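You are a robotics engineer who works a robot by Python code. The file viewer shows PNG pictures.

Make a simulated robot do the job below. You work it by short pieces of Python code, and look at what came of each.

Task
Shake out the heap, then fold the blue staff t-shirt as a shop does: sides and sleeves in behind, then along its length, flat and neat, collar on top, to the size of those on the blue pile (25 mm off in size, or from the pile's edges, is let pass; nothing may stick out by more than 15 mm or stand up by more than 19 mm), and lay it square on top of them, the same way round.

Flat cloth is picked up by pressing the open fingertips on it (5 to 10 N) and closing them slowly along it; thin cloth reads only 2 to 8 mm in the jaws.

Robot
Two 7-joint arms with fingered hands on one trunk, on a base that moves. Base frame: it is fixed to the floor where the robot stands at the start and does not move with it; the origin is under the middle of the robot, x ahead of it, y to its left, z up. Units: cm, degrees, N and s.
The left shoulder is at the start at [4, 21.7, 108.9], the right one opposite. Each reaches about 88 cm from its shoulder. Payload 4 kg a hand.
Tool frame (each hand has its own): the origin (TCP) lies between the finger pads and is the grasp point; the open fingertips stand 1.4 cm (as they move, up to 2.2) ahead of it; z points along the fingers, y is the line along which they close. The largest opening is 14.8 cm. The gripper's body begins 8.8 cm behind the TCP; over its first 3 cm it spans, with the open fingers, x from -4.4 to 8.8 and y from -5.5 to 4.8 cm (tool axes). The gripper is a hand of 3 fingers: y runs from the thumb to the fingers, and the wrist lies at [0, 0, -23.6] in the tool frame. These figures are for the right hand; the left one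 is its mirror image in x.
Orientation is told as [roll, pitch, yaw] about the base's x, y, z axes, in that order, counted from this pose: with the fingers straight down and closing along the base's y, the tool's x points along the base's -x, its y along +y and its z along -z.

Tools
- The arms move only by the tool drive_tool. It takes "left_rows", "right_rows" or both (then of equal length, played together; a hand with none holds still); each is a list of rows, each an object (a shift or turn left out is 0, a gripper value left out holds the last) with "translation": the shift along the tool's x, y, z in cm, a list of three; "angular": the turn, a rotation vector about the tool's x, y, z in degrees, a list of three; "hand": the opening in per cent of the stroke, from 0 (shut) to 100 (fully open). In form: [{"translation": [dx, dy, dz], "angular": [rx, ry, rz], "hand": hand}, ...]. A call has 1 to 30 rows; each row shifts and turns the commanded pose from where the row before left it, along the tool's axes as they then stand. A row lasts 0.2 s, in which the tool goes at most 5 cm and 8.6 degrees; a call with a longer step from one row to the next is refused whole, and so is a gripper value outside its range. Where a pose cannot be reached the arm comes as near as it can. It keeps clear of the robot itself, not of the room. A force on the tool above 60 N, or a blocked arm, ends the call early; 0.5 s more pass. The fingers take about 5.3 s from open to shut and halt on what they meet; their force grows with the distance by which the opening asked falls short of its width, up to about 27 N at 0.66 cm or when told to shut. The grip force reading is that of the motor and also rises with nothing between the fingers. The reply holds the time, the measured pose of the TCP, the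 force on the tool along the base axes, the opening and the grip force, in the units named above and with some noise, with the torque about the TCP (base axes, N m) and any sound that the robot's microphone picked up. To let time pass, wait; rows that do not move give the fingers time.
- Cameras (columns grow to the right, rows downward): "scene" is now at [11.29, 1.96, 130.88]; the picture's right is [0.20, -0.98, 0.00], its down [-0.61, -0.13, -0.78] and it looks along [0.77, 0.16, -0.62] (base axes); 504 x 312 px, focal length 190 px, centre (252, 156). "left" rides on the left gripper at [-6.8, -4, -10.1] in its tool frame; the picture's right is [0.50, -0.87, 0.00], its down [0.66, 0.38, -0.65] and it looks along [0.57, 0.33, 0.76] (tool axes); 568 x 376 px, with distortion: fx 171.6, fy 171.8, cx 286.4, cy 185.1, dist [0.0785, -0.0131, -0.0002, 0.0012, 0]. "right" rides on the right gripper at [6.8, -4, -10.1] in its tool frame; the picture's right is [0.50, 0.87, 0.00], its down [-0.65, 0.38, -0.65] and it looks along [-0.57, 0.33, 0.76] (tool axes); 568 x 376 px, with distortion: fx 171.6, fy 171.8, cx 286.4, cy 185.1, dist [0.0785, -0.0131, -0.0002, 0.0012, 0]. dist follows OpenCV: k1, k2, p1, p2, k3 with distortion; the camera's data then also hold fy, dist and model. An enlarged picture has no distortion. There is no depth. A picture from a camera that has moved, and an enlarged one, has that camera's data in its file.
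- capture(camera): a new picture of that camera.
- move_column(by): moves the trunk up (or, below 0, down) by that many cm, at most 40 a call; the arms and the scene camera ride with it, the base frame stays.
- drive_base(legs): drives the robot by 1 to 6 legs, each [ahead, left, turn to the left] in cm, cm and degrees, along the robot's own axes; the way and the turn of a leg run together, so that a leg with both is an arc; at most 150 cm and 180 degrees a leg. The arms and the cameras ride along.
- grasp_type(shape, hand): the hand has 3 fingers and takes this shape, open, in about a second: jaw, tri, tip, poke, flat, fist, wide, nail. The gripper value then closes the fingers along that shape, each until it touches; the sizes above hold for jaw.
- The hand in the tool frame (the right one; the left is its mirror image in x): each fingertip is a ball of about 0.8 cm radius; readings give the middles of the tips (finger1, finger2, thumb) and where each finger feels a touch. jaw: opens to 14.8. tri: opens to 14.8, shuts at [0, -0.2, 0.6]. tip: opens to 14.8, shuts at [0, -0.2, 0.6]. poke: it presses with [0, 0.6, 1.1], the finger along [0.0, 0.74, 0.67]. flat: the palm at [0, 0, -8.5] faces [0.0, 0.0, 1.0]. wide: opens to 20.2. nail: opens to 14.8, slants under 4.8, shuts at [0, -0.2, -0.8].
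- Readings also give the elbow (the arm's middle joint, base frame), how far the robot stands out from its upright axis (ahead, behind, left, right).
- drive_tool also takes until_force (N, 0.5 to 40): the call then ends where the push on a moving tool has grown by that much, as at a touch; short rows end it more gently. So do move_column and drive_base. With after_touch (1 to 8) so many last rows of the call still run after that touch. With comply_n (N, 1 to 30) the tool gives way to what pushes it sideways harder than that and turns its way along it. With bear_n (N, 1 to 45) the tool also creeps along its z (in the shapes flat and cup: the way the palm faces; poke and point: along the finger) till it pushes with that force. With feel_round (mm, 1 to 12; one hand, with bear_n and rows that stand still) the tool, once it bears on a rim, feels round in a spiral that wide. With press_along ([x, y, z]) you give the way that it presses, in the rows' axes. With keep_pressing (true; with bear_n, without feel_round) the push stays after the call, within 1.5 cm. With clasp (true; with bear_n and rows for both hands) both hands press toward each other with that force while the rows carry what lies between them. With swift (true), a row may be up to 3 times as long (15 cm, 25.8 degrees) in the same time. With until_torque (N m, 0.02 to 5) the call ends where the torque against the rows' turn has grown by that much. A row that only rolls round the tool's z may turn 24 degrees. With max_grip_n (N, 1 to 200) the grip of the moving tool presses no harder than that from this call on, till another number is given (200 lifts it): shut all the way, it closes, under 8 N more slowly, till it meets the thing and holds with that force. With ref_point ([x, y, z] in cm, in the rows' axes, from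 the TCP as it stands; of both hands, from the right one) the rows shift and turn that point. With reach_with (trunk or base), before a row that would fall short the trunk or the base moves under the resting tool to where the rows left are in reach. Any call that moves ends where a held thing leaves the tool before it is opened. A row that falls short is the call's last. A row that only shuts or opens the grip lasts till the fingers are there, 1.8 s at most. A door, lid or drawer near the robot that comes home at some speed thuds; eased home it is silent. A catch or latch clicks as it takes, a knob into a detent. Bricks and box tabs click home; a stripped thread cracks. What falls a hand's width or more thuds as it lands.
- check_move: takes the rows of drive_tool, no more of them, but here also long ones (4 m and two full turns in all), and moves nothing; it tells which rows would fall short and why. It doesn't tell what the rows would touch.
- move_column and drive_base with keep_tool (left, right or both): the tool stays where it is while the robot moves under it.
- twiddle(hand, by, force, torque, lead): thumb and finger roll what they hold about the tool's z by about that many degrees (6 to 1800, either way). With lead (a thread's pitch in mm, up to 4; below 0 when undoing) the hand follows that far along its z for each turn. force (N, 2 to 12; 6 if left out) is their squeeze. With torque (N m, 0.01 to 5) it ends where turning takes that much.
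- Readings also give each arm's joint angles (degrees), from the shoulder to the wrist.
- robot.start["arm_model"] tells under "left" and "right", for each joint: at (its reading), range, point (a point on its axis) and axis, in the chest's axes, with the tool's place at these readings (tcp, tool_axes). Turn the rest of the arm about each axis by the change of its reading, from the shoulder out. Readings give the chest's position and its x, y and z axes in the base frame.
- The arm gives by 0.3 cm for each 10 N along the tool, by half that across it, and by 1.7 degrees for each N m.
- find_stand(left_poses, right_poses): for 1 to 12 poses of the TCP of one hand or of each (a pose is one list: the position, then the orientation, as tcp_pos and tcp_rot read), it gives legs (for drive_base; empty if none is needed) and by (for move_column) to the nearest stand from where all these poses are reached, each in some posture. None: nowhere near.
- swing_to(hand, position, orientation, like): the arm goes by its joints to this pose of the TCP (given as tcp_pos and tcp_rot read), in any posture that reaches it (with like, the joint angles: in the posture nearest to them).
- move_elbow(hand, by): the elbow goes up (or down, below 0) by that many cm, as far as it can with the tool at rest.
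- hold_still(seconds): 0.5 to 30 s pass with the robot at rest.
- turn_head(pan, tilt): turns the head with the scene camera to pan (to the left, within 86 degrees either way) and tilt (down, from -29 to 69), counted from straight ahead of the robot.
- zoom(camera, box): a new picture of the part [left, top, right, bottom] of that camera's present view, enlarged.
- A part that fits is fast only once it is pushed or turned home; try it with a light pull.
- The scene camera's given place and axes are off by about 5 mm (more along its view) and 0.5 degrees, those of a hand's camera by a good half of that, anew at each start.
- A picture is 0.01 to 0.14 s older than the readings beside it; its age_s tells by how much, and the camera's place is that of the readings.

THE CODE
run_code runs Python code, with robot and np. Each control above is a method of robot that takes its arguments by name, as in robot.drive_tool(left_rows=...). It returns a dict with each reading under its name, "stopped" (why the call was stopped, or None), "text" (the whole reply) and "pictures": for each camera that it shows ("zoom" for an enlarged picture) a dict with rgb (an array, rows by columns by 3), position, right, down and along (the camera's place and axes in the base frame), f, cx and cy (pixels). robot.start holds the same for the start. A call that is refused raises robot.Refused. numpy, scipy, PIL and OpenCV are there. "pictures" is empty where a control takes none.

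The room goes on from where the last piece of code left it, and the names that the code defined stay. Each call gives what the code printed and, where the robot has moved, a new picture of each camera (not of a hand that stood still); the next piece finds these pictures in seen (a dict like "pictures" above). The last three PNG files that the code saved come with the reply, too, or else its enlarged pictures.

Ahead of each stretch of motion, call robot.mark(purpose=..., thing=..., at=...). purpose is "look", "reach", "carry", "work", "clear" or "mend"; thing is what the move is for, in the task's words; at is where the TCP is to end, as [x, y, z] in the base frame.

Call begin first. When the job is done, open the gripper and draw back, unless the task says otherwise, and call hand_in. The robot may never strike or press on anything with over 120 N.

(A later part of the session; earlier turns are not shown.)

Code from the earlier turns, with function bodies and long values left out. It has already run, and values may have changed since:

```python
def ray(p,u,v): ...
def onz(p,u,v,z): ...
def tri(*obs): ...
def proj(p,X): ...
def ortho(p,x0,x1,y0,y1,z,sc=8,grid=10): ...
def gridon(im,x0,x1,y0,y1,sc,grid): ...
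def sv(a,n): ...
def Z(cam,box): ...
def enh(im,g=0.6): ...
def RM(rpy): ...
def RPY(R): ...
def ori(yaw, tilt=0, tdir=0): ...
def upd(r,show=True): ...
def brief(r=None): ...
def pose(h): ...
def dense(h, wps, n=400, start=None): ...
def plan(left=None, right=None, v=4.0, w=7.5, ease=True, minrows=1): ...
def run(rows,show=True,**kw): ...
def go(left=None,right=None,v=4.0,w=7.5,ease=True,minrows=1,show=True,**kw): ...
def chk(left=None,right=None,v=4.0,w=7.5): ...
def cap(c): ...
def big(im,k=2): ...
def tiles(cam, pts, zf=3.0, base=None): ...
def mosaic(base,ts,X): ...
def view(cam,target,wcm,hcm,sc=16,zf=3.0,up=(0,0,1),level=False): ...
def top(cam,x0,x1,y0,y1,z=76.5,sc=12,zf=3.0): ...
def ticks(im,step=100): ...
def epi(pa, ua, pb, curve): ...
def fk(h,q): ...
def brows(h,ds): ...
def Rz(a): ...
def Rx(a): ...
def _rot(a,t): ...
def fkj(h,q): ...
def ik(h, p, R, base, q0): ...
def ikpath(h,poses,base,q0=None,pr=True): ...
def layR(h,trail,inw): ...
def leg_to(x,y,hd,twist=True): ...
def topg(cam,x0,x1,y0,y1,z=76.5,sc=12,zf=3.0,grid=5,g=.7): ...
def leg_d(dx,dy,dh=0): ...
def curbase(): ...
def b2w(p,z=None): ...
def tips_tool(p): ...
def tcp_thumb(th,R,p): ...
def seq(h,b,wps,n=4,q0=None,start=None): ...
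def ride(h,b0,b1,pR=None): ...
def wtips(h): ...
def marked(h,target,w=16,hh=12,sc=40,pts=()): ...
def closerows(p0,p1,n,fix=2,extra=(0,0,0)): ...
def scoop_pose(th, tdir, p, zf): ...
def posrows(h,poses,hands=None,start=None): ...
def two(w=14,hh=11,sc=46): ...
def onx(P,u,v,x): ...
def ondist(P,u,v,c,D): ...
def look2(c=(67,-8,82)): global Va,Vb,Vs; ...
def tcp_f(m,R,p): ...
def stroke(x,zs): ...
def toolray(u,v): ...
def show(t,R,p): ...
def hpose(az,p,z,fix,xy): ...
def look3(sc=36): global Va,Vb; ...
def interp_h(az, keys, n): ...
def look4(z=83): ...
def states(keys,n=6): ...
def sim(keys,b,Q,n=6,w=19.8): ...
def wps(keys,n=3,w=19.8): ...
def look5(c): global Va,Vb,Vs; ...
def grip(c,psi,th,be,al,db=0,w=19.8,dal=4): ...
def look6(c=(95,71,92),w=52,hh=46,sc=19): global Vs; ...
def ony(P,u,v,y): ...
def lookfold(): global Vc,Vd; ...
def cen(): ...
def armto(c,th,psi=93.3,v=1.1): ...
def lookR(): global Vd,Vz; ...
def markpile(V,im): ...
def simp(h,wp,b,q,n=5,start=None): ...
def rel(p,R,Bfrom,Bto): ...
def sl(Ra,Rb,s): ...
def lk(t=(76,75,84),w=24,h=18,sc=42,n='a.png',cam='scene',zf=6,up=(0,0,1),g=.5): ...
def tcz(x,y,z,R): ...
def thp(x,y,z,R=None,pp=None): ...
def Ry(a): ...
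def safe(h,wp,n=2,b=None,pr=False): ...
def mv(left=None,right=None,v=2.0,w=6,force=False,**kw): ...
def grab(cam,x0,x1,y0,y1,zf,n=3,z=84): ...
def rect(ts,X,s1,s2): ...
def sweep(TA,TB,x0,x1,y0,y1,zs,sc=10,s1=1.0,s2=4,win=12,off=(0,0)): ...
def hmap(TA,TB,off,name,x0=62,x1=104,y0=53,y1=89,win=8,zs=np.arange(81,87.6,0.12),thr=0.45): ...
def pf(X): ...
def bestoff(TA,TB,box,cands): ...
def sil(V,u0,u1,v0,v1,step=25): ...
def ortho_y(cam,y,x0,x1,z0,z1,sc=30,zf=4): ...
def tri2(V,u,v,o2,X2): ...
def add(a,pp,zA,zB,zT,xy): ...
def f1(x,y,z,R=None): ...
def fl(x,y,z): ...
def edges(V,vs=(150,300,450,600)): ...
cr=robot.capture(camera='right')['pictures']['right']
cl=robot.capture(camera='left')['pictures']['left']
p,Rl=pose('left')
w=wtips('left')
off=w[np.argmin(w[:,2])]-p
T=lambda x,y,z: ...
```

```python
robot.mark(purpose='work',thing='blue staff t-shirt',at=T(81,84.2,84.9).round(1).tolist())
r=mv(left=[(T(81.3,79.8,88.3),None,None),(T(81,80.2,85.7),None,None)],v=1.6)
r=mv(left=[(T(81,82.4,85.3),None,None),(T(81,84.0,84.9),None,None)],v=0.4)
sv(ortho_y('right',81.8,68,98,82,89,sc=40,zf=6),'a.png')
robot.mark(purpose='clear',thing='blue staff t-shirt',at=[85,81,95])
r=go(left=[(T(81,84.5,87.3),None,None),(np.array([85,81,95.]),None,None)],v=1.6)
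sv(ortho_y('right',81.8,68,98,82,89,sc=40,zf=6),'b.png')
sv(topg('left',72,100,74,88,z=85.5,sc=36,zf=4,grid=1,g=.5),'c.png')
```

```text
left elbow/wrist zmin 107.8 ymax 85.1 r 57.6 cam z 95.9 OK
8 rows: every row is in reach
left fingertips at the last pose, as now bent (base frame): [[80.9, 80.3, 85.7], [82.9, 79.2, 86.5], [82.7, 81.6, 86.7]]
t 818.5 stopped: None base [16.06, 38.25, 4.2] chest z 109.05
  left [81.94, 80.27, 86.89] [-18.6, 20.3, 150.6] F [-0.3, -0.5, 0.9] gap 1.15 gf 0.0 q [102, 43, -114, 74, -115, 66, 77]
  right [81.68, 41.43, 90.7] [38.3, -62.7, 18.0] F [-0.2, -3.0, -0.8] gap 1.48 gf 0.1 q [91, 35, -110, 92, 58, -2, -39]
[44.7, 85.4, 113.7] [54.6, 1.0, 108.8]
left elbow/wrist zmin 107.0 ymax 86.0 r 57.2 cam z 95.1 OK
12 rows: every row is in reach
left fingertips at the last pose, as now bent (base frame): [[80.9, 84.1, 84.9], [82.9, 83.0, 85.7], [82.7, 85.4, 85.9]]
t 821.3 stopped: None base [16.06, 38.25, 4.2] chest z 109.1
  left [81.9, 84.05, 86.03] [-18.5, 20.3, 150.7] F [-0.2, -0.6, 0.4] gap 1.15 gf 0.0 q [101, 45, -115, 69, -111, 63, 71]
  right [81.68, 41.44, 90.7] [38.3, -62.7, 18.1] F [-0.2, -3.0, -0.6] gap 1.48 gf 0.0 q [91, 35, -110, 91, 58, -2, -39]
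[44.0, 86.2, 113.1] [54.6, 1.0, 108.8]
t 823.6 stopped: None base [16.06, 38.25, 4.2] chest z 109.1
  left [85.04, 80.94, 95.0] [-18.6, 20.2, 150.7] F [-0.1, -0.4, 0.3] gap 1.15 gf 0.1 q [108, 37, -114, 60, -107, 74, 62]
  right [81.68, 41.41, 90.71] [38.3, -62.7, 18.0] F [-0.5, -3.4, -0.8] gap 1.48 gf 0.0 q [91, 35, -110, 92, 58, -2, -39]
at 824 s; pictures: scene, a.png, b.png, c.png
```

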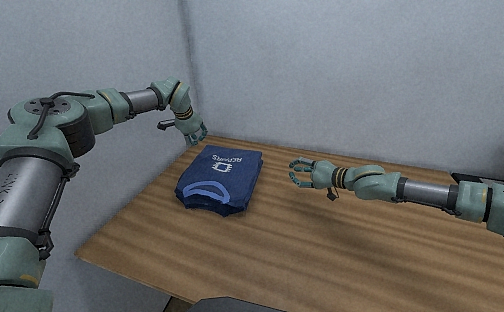

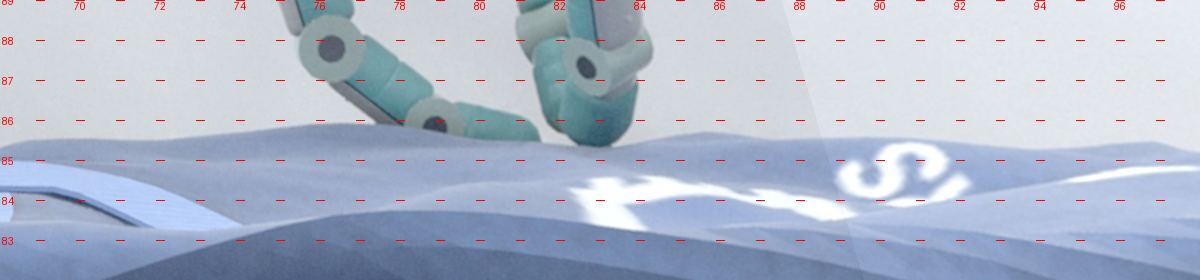

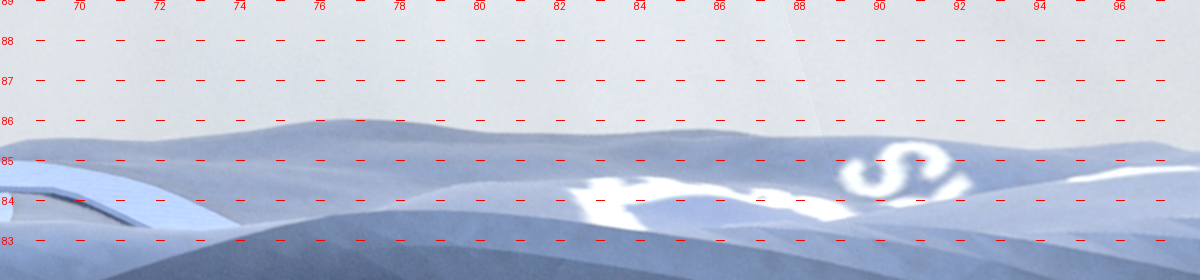

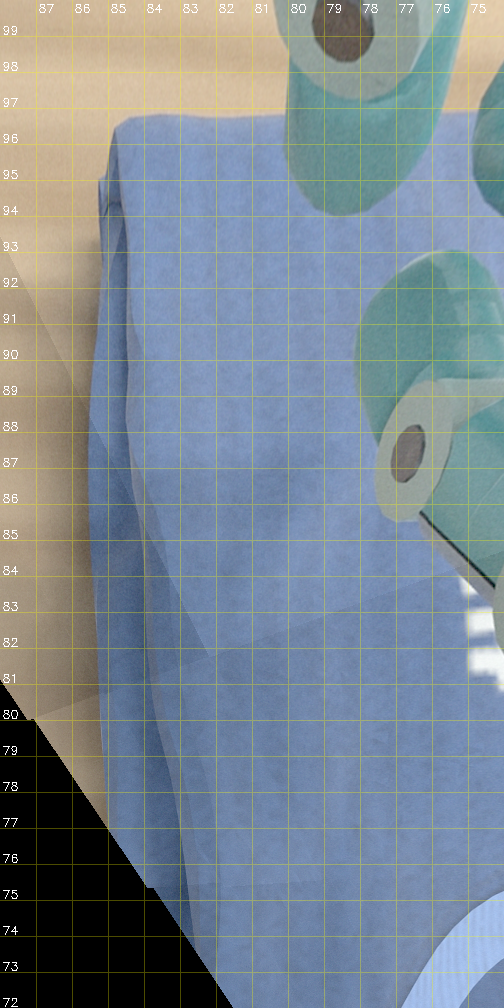

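```python
robot.mark(purpose='work',thing='blue staff t-shirt',at=T(76.6,83.8,84.7).round(1).tolist())
r=mv(left=[(T(77.3,79.3,88.6),None,None),(T(76.8,79.6,85.5),None,None)],v=1.6)
r=mv(left=[(T(76.7,82.0,85.15),None,None),(T(76.6,83.8,84.7),None,None)],v=0.4)
sv(ortho_y('right',81.8,68,98,82,89,sc=40,zf=6),'a.png')
robot.mark(purpose='clear',thing='blue staff t-shirt',at=[80,81,96])
r=go(left=[(T(76.6,84.2,87.3),None,None),(np.array([80,81,96.]),None,None)],v=1.6)
sv(ortho_y('right',81.8,62,102,81,89,sc=32,zf=6),'b.png')
sv(topg('left',66,100,74,88,z=85.0,sc=30,zf=4,grid=1,g=.5),'c.png')
```

```text
left elbow/wrist zmin 107.6 ymax 87.8 r 55.7 cam z 95.7 OK
9 rows: every row is in reach
left fingertips at the last pose, as now bent (base frame): [[76.7, 79.7, 85.5], [78.7, 78.6, 86.3], [78.5, 81.0, 86.5]]
t 825.8 stopped: None base [16.06, 38.25, 4.2] chest z 109.15
  left [77.71, 79.68, 86.67] [-18.6, 20.2, 150.7] F [0.0, -0.3, 0.8] gap 1.15 gf 0.1 q [105, 48, -118, 87, -120, 66, 86]
  right [81.68, 41.44, 90.7] [38.3, -62.7, 18.1] F [-0.2, -3.1, -0.9] gap 1.48 gf 0.0 q [91, 35, -110, 91, 58, -2, -39]
[42.0, 87.8, 114.8] [54.6, 1.0, 108.8]
left elbow/wrist zmin 106.8 ymax 89.0 r 53.1 cam z 94.9 OK
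13 rows: every row is in reach
left fingertips at the last pose, as now bent (base frame): [[76.6, 83.9, 84.7], [78.5, 82.8, 85.5], [78.3, 85.2, 85.7]]
t 828.9 stopped: None base [16.06, 38.25, 4.2] chest z 109.15
  left [77.54, 83.86, 85.86] [-18.6, 20.3, 150.7] F [-0.1, -1.0, 0.6] gap 1.15 gf 0.0 q [104, 52, -117, 83, -117, 64, 79]
  right [81.67, 41.44, 90.7] [38.3, -62.7, 18.1] F [-0.3, -3.2, -0.9] gap 1.48 gf 0.0 q [91, 35, -110, 91, 58, -2, -39]
[40.7, 89.1, 113.8] [54.6, 1.0, 108.8]
t 831.1 stopped: None base [16.06, 38.25, 4.2] chest z 109.15
  left [80.03, 81.0, 95.96] [-18.5, 20.2, 150.7] F [-0.2, -0.4, 0.1] gap 1.15 gf 0.0 q [113, 46, -115, 77, -112, 76, 71]
  right [81.68, 41.42, 90.7] [38.3, -62.7, 18.0] F [-0.2, -3.2, -0.9] gap 1.48 gf 0.1 q [91, 35, -110, 91, 58, -2, -39]
at 831 s; pictures: scene, left, a.png, b.png, c.png
```

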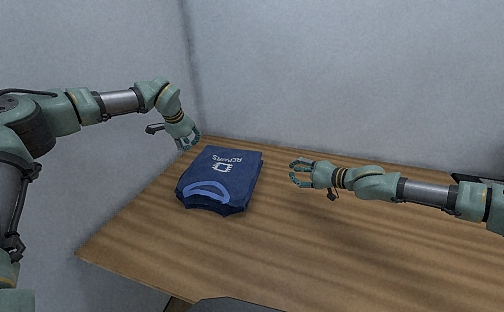

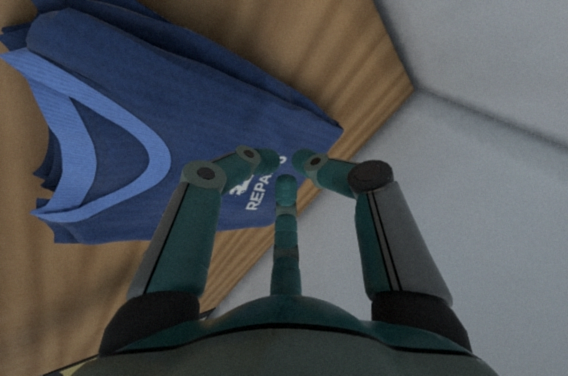

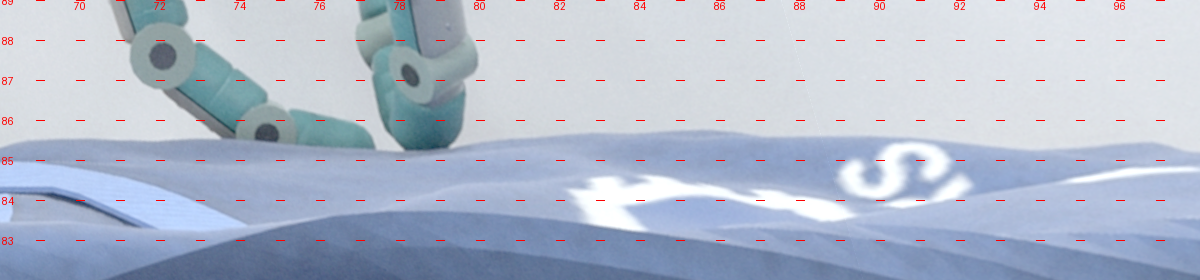

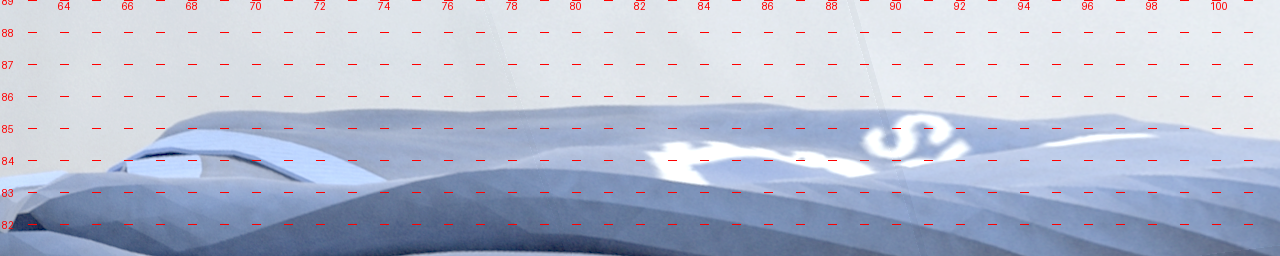

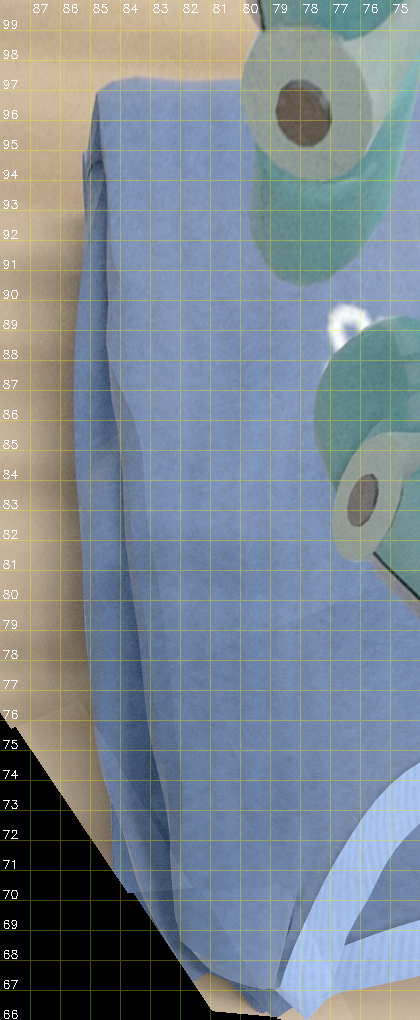

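```python
sv(ortho_y('right',56.9,60,104,76,88,sc=28,zf=6),'a.png')
sv(topg('left',60,104,52,90,z=84.3,sc=22,zf=3,grid=2,g=.5),'b.png')
V=lk((82,70,83),46,36,23,'c.png')
```

```text
at 831 s; pictures: a.png, b.png, c.png
```

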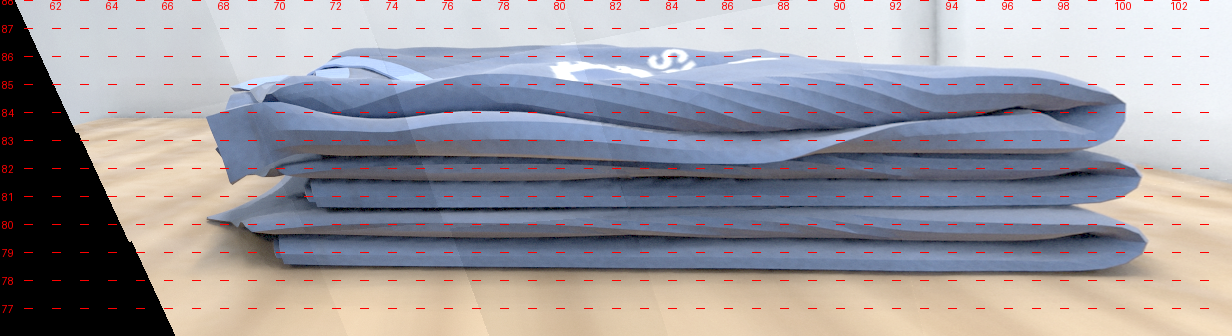

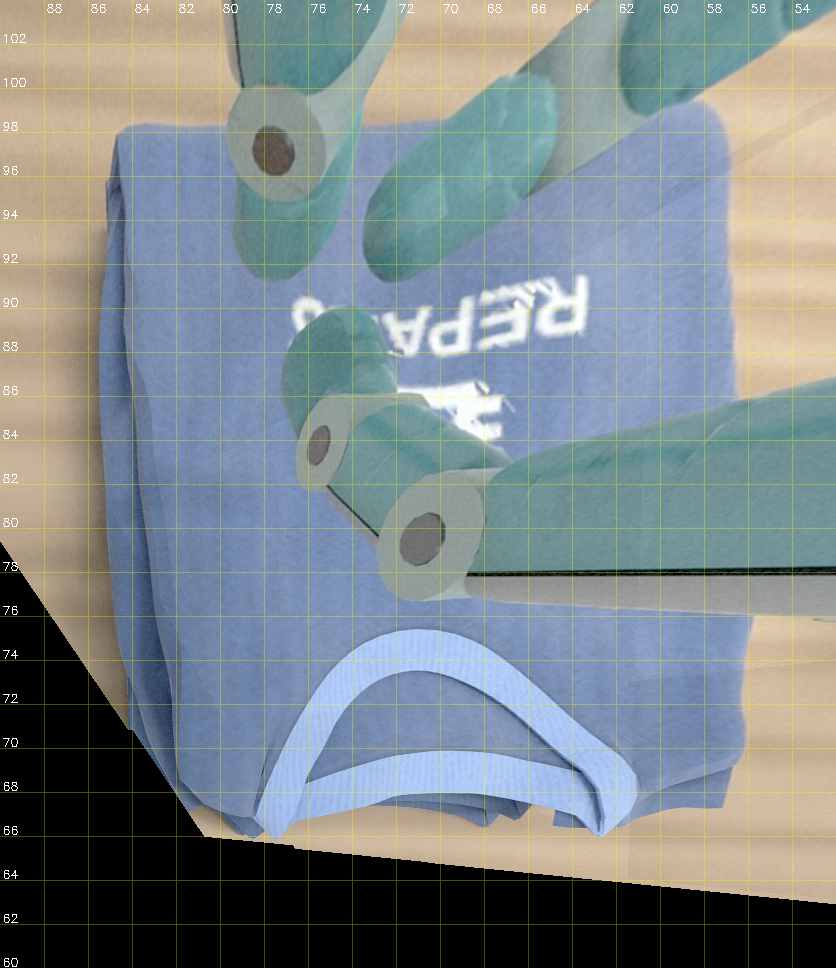

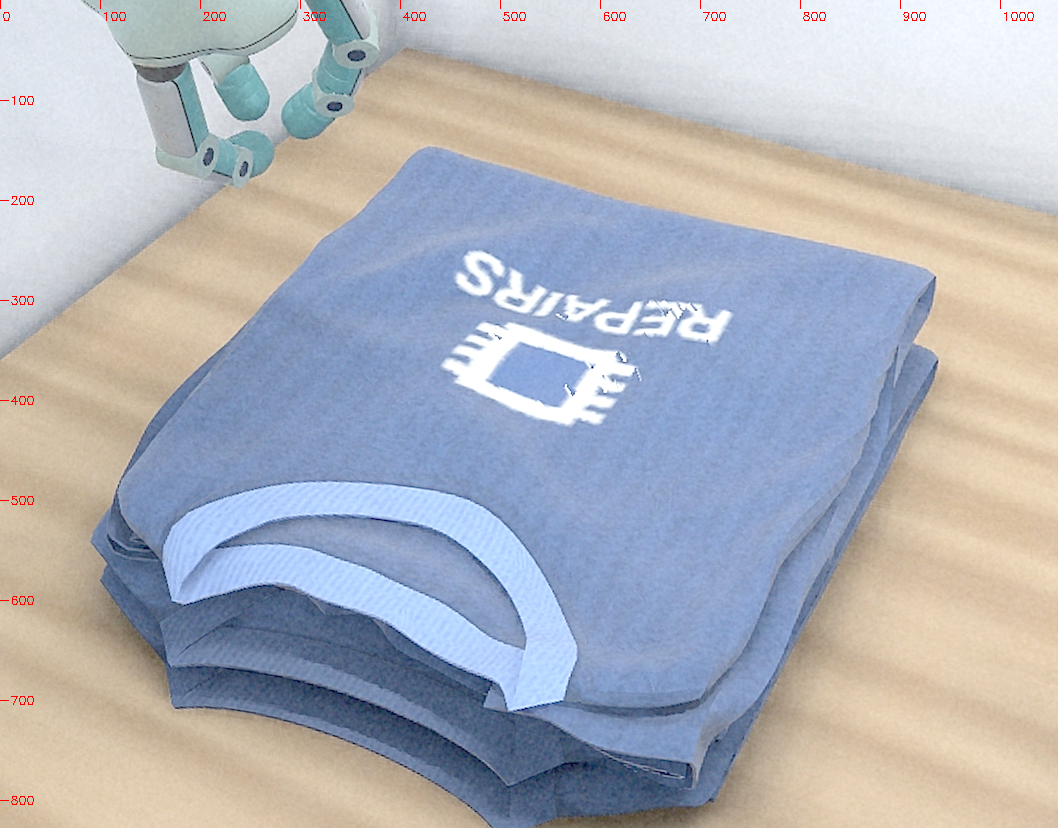

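```python
robot.mark(purpose='clear',thing='blue staff t-shirt',at=[80,76,105])
r=mv(left=[(np.array([80,79,101.]),None,45),(np.array([80,76,105.]),None,100)],
     right=[(np.array([80.5,39,97.]),None,45),(np.array([78,36,103.]),None,100)],v=1.0)
print(r['text'][:900])
```

```text
left elbow/wrist zmin 119.3 ymax 85.5 r 55.4 cam z 107.5 OK
right elbow/wrist zmin 102.3 ymax 21.2 r 49.0 cam z 88.2 OK
16 rows: every row is in reach
left fingertips at the last pose, as now bent (base frame): [[79.0, 76.0, 103.9], [81.0, 74.9, 104.7], [80.8, 77.3, 104.9]]
right fingertips at the last pose, as now bent (base frame): [[77.0, 36.8, 101.8], [78.2, 37.2, 104.2], [79.4, 35.6, 102.3]]
t 835.0 stopped: None base [16.06, 38.25, 4.2] chest z 108.98
  left [80.05, 75.91, 105.0] [-18.6, 20.2, 150.7] F [0.1, -0.3, 0.2] gap 14.72 gf 0.1 q [122, 39, -116, 75, -108, 85, 69]
  right [77.96, 36.01, 103.02] [38.3, -62.7, 18.0] F [-1.9, -3.7, -0.5] gap 14.78 gf 0.0 q [121, 40, -132, 104, 61, 6, -29]
[43.0, 83.0, 124.0] [49.5, -2.7, 122.4]
time: 835.0
left_tcp_pos: [80.05, 75.91, 105.0]
left_tcp_rot: [-18.6, 20.2, 150.7]
left_force: [0.1, -0.3, 0.2]
left_wrist_torque: [0.1, 0.01, 0.06]
left_finger_gap: 14.72
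left_finger_force: 0.1
left_shape: jaw
left_fingertips: [[-7.01, 4.1, 0.6], [7.12, 4.07, 0.5], [0.04, -8.16, 0.62]]
left_joint angles: [122.2, 38.6, -116.2, 74.8, -108.4, 85.1, 68.6]
left_elbow: [43.0, 83.0, 124.0]
right_tcp_pos: [77.96, 36.01, 103.02]
right_tcp_rot: [38.3, -62.7, 18.0]
right_force: [-1.9, -3.7, -0.5]
right_wrist_torque: [0.25, -0.21, 0.12]
right_finger_gap: 14.78
right_finger_force: 0.0
right_shape: jaw
right_fingertips: [[7.15, 4.16, 0.55], [-7.18, 4.1, 0.66], [-0.05, -8.27, 0.64]]
right_joint angles: [120.9, 40.2, -131.9, 104.4, 61.0, 5.7, -28.7]
right_elbow: [49.5, -2.7, 122.4]
left joints allow a turn about the tool's z of: [240.0, -110.0]
right joints allow a turn about the tool's z of: [220.0, -
at 835 s; pictures: scene, right, left
```

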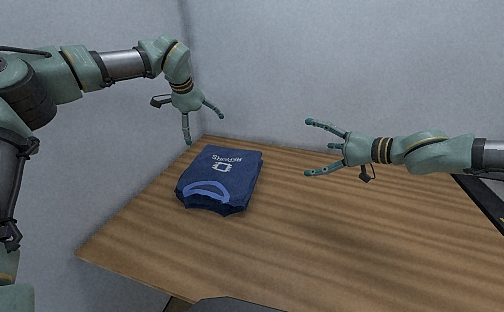

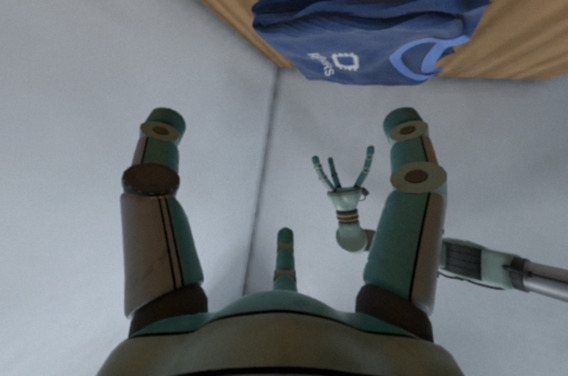

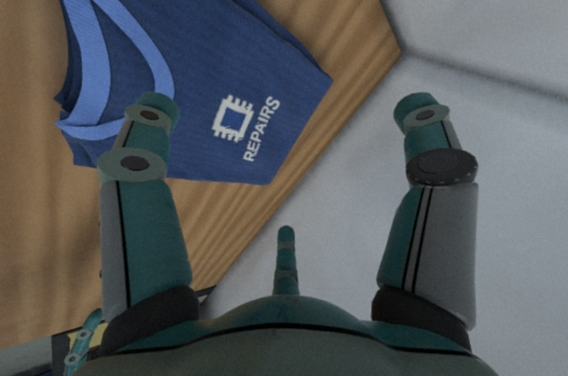

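```python
sv(topg('left',60,104,52,90,z=84.5,sc=22,zf=3,grid=2,g=.5),'a.png')
V=lk((83,70,82),46,26,24,'b.png',cam='right',zf=5)
V=lk((82,70,83),46,36,20,'c.png')
```

```text
at 835 s; pictures: a.png, b.png, c.png
```

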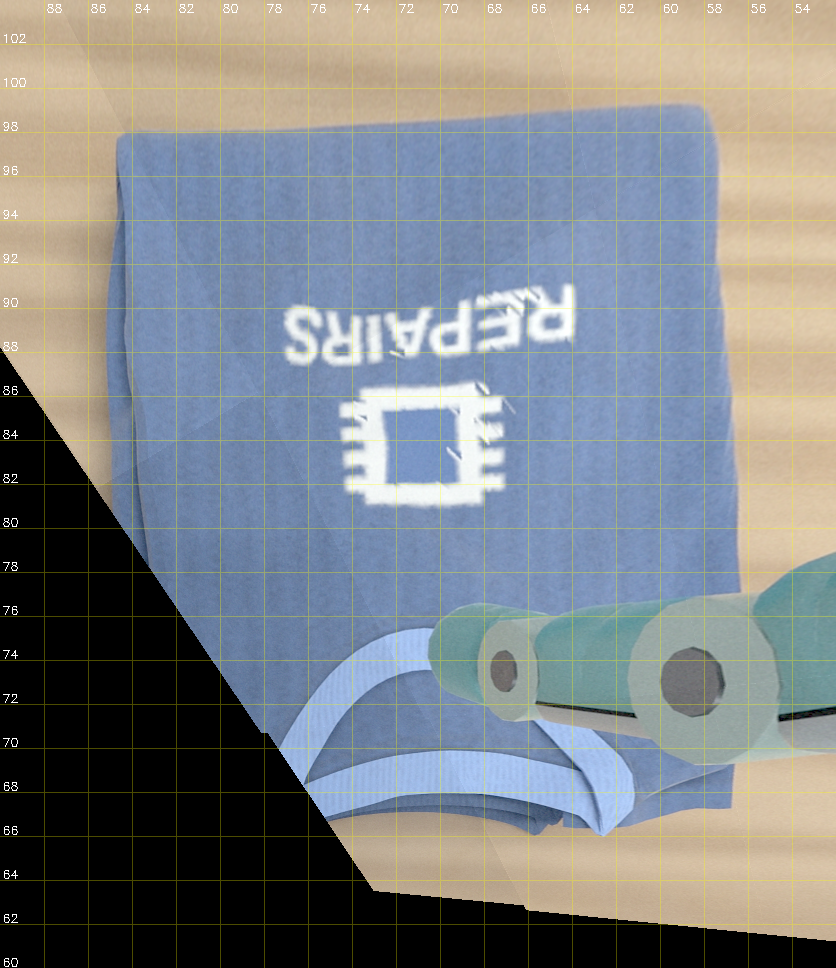

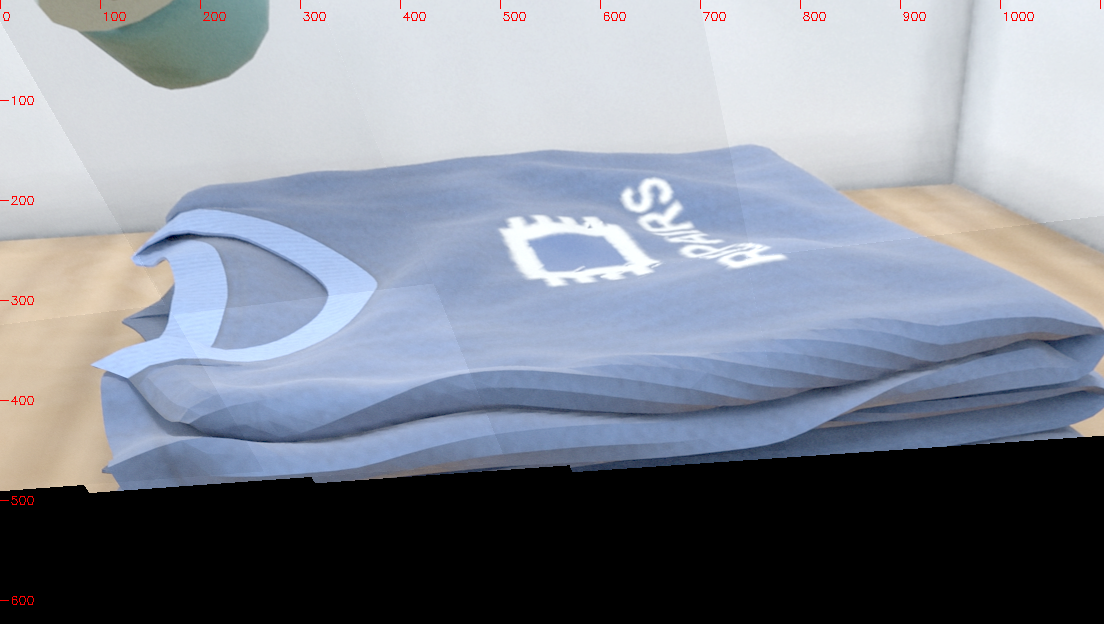

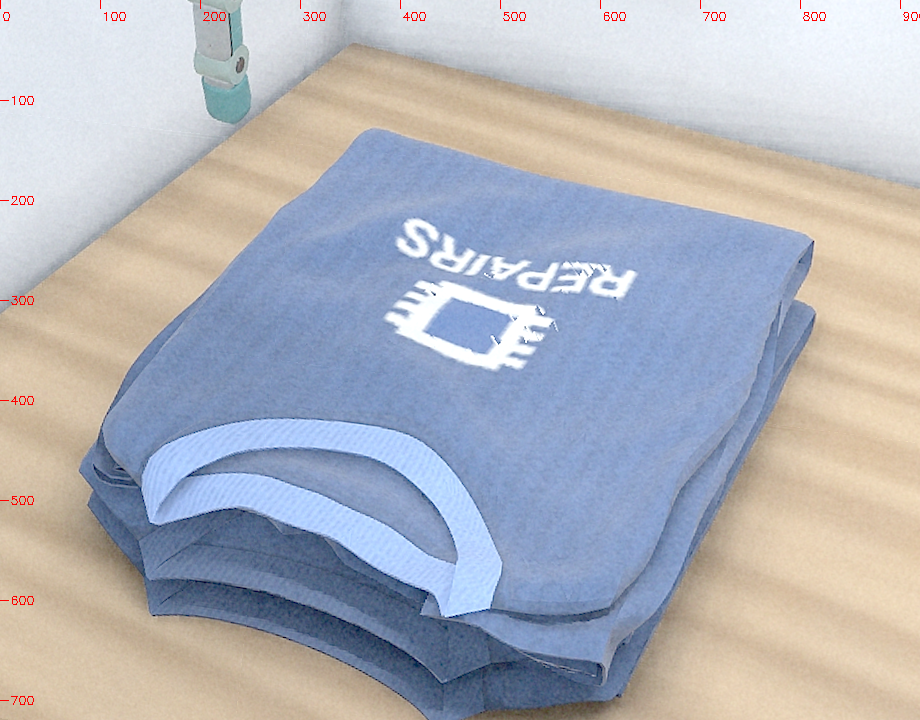

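Request:
hand_in()

```text
Handed in.
```

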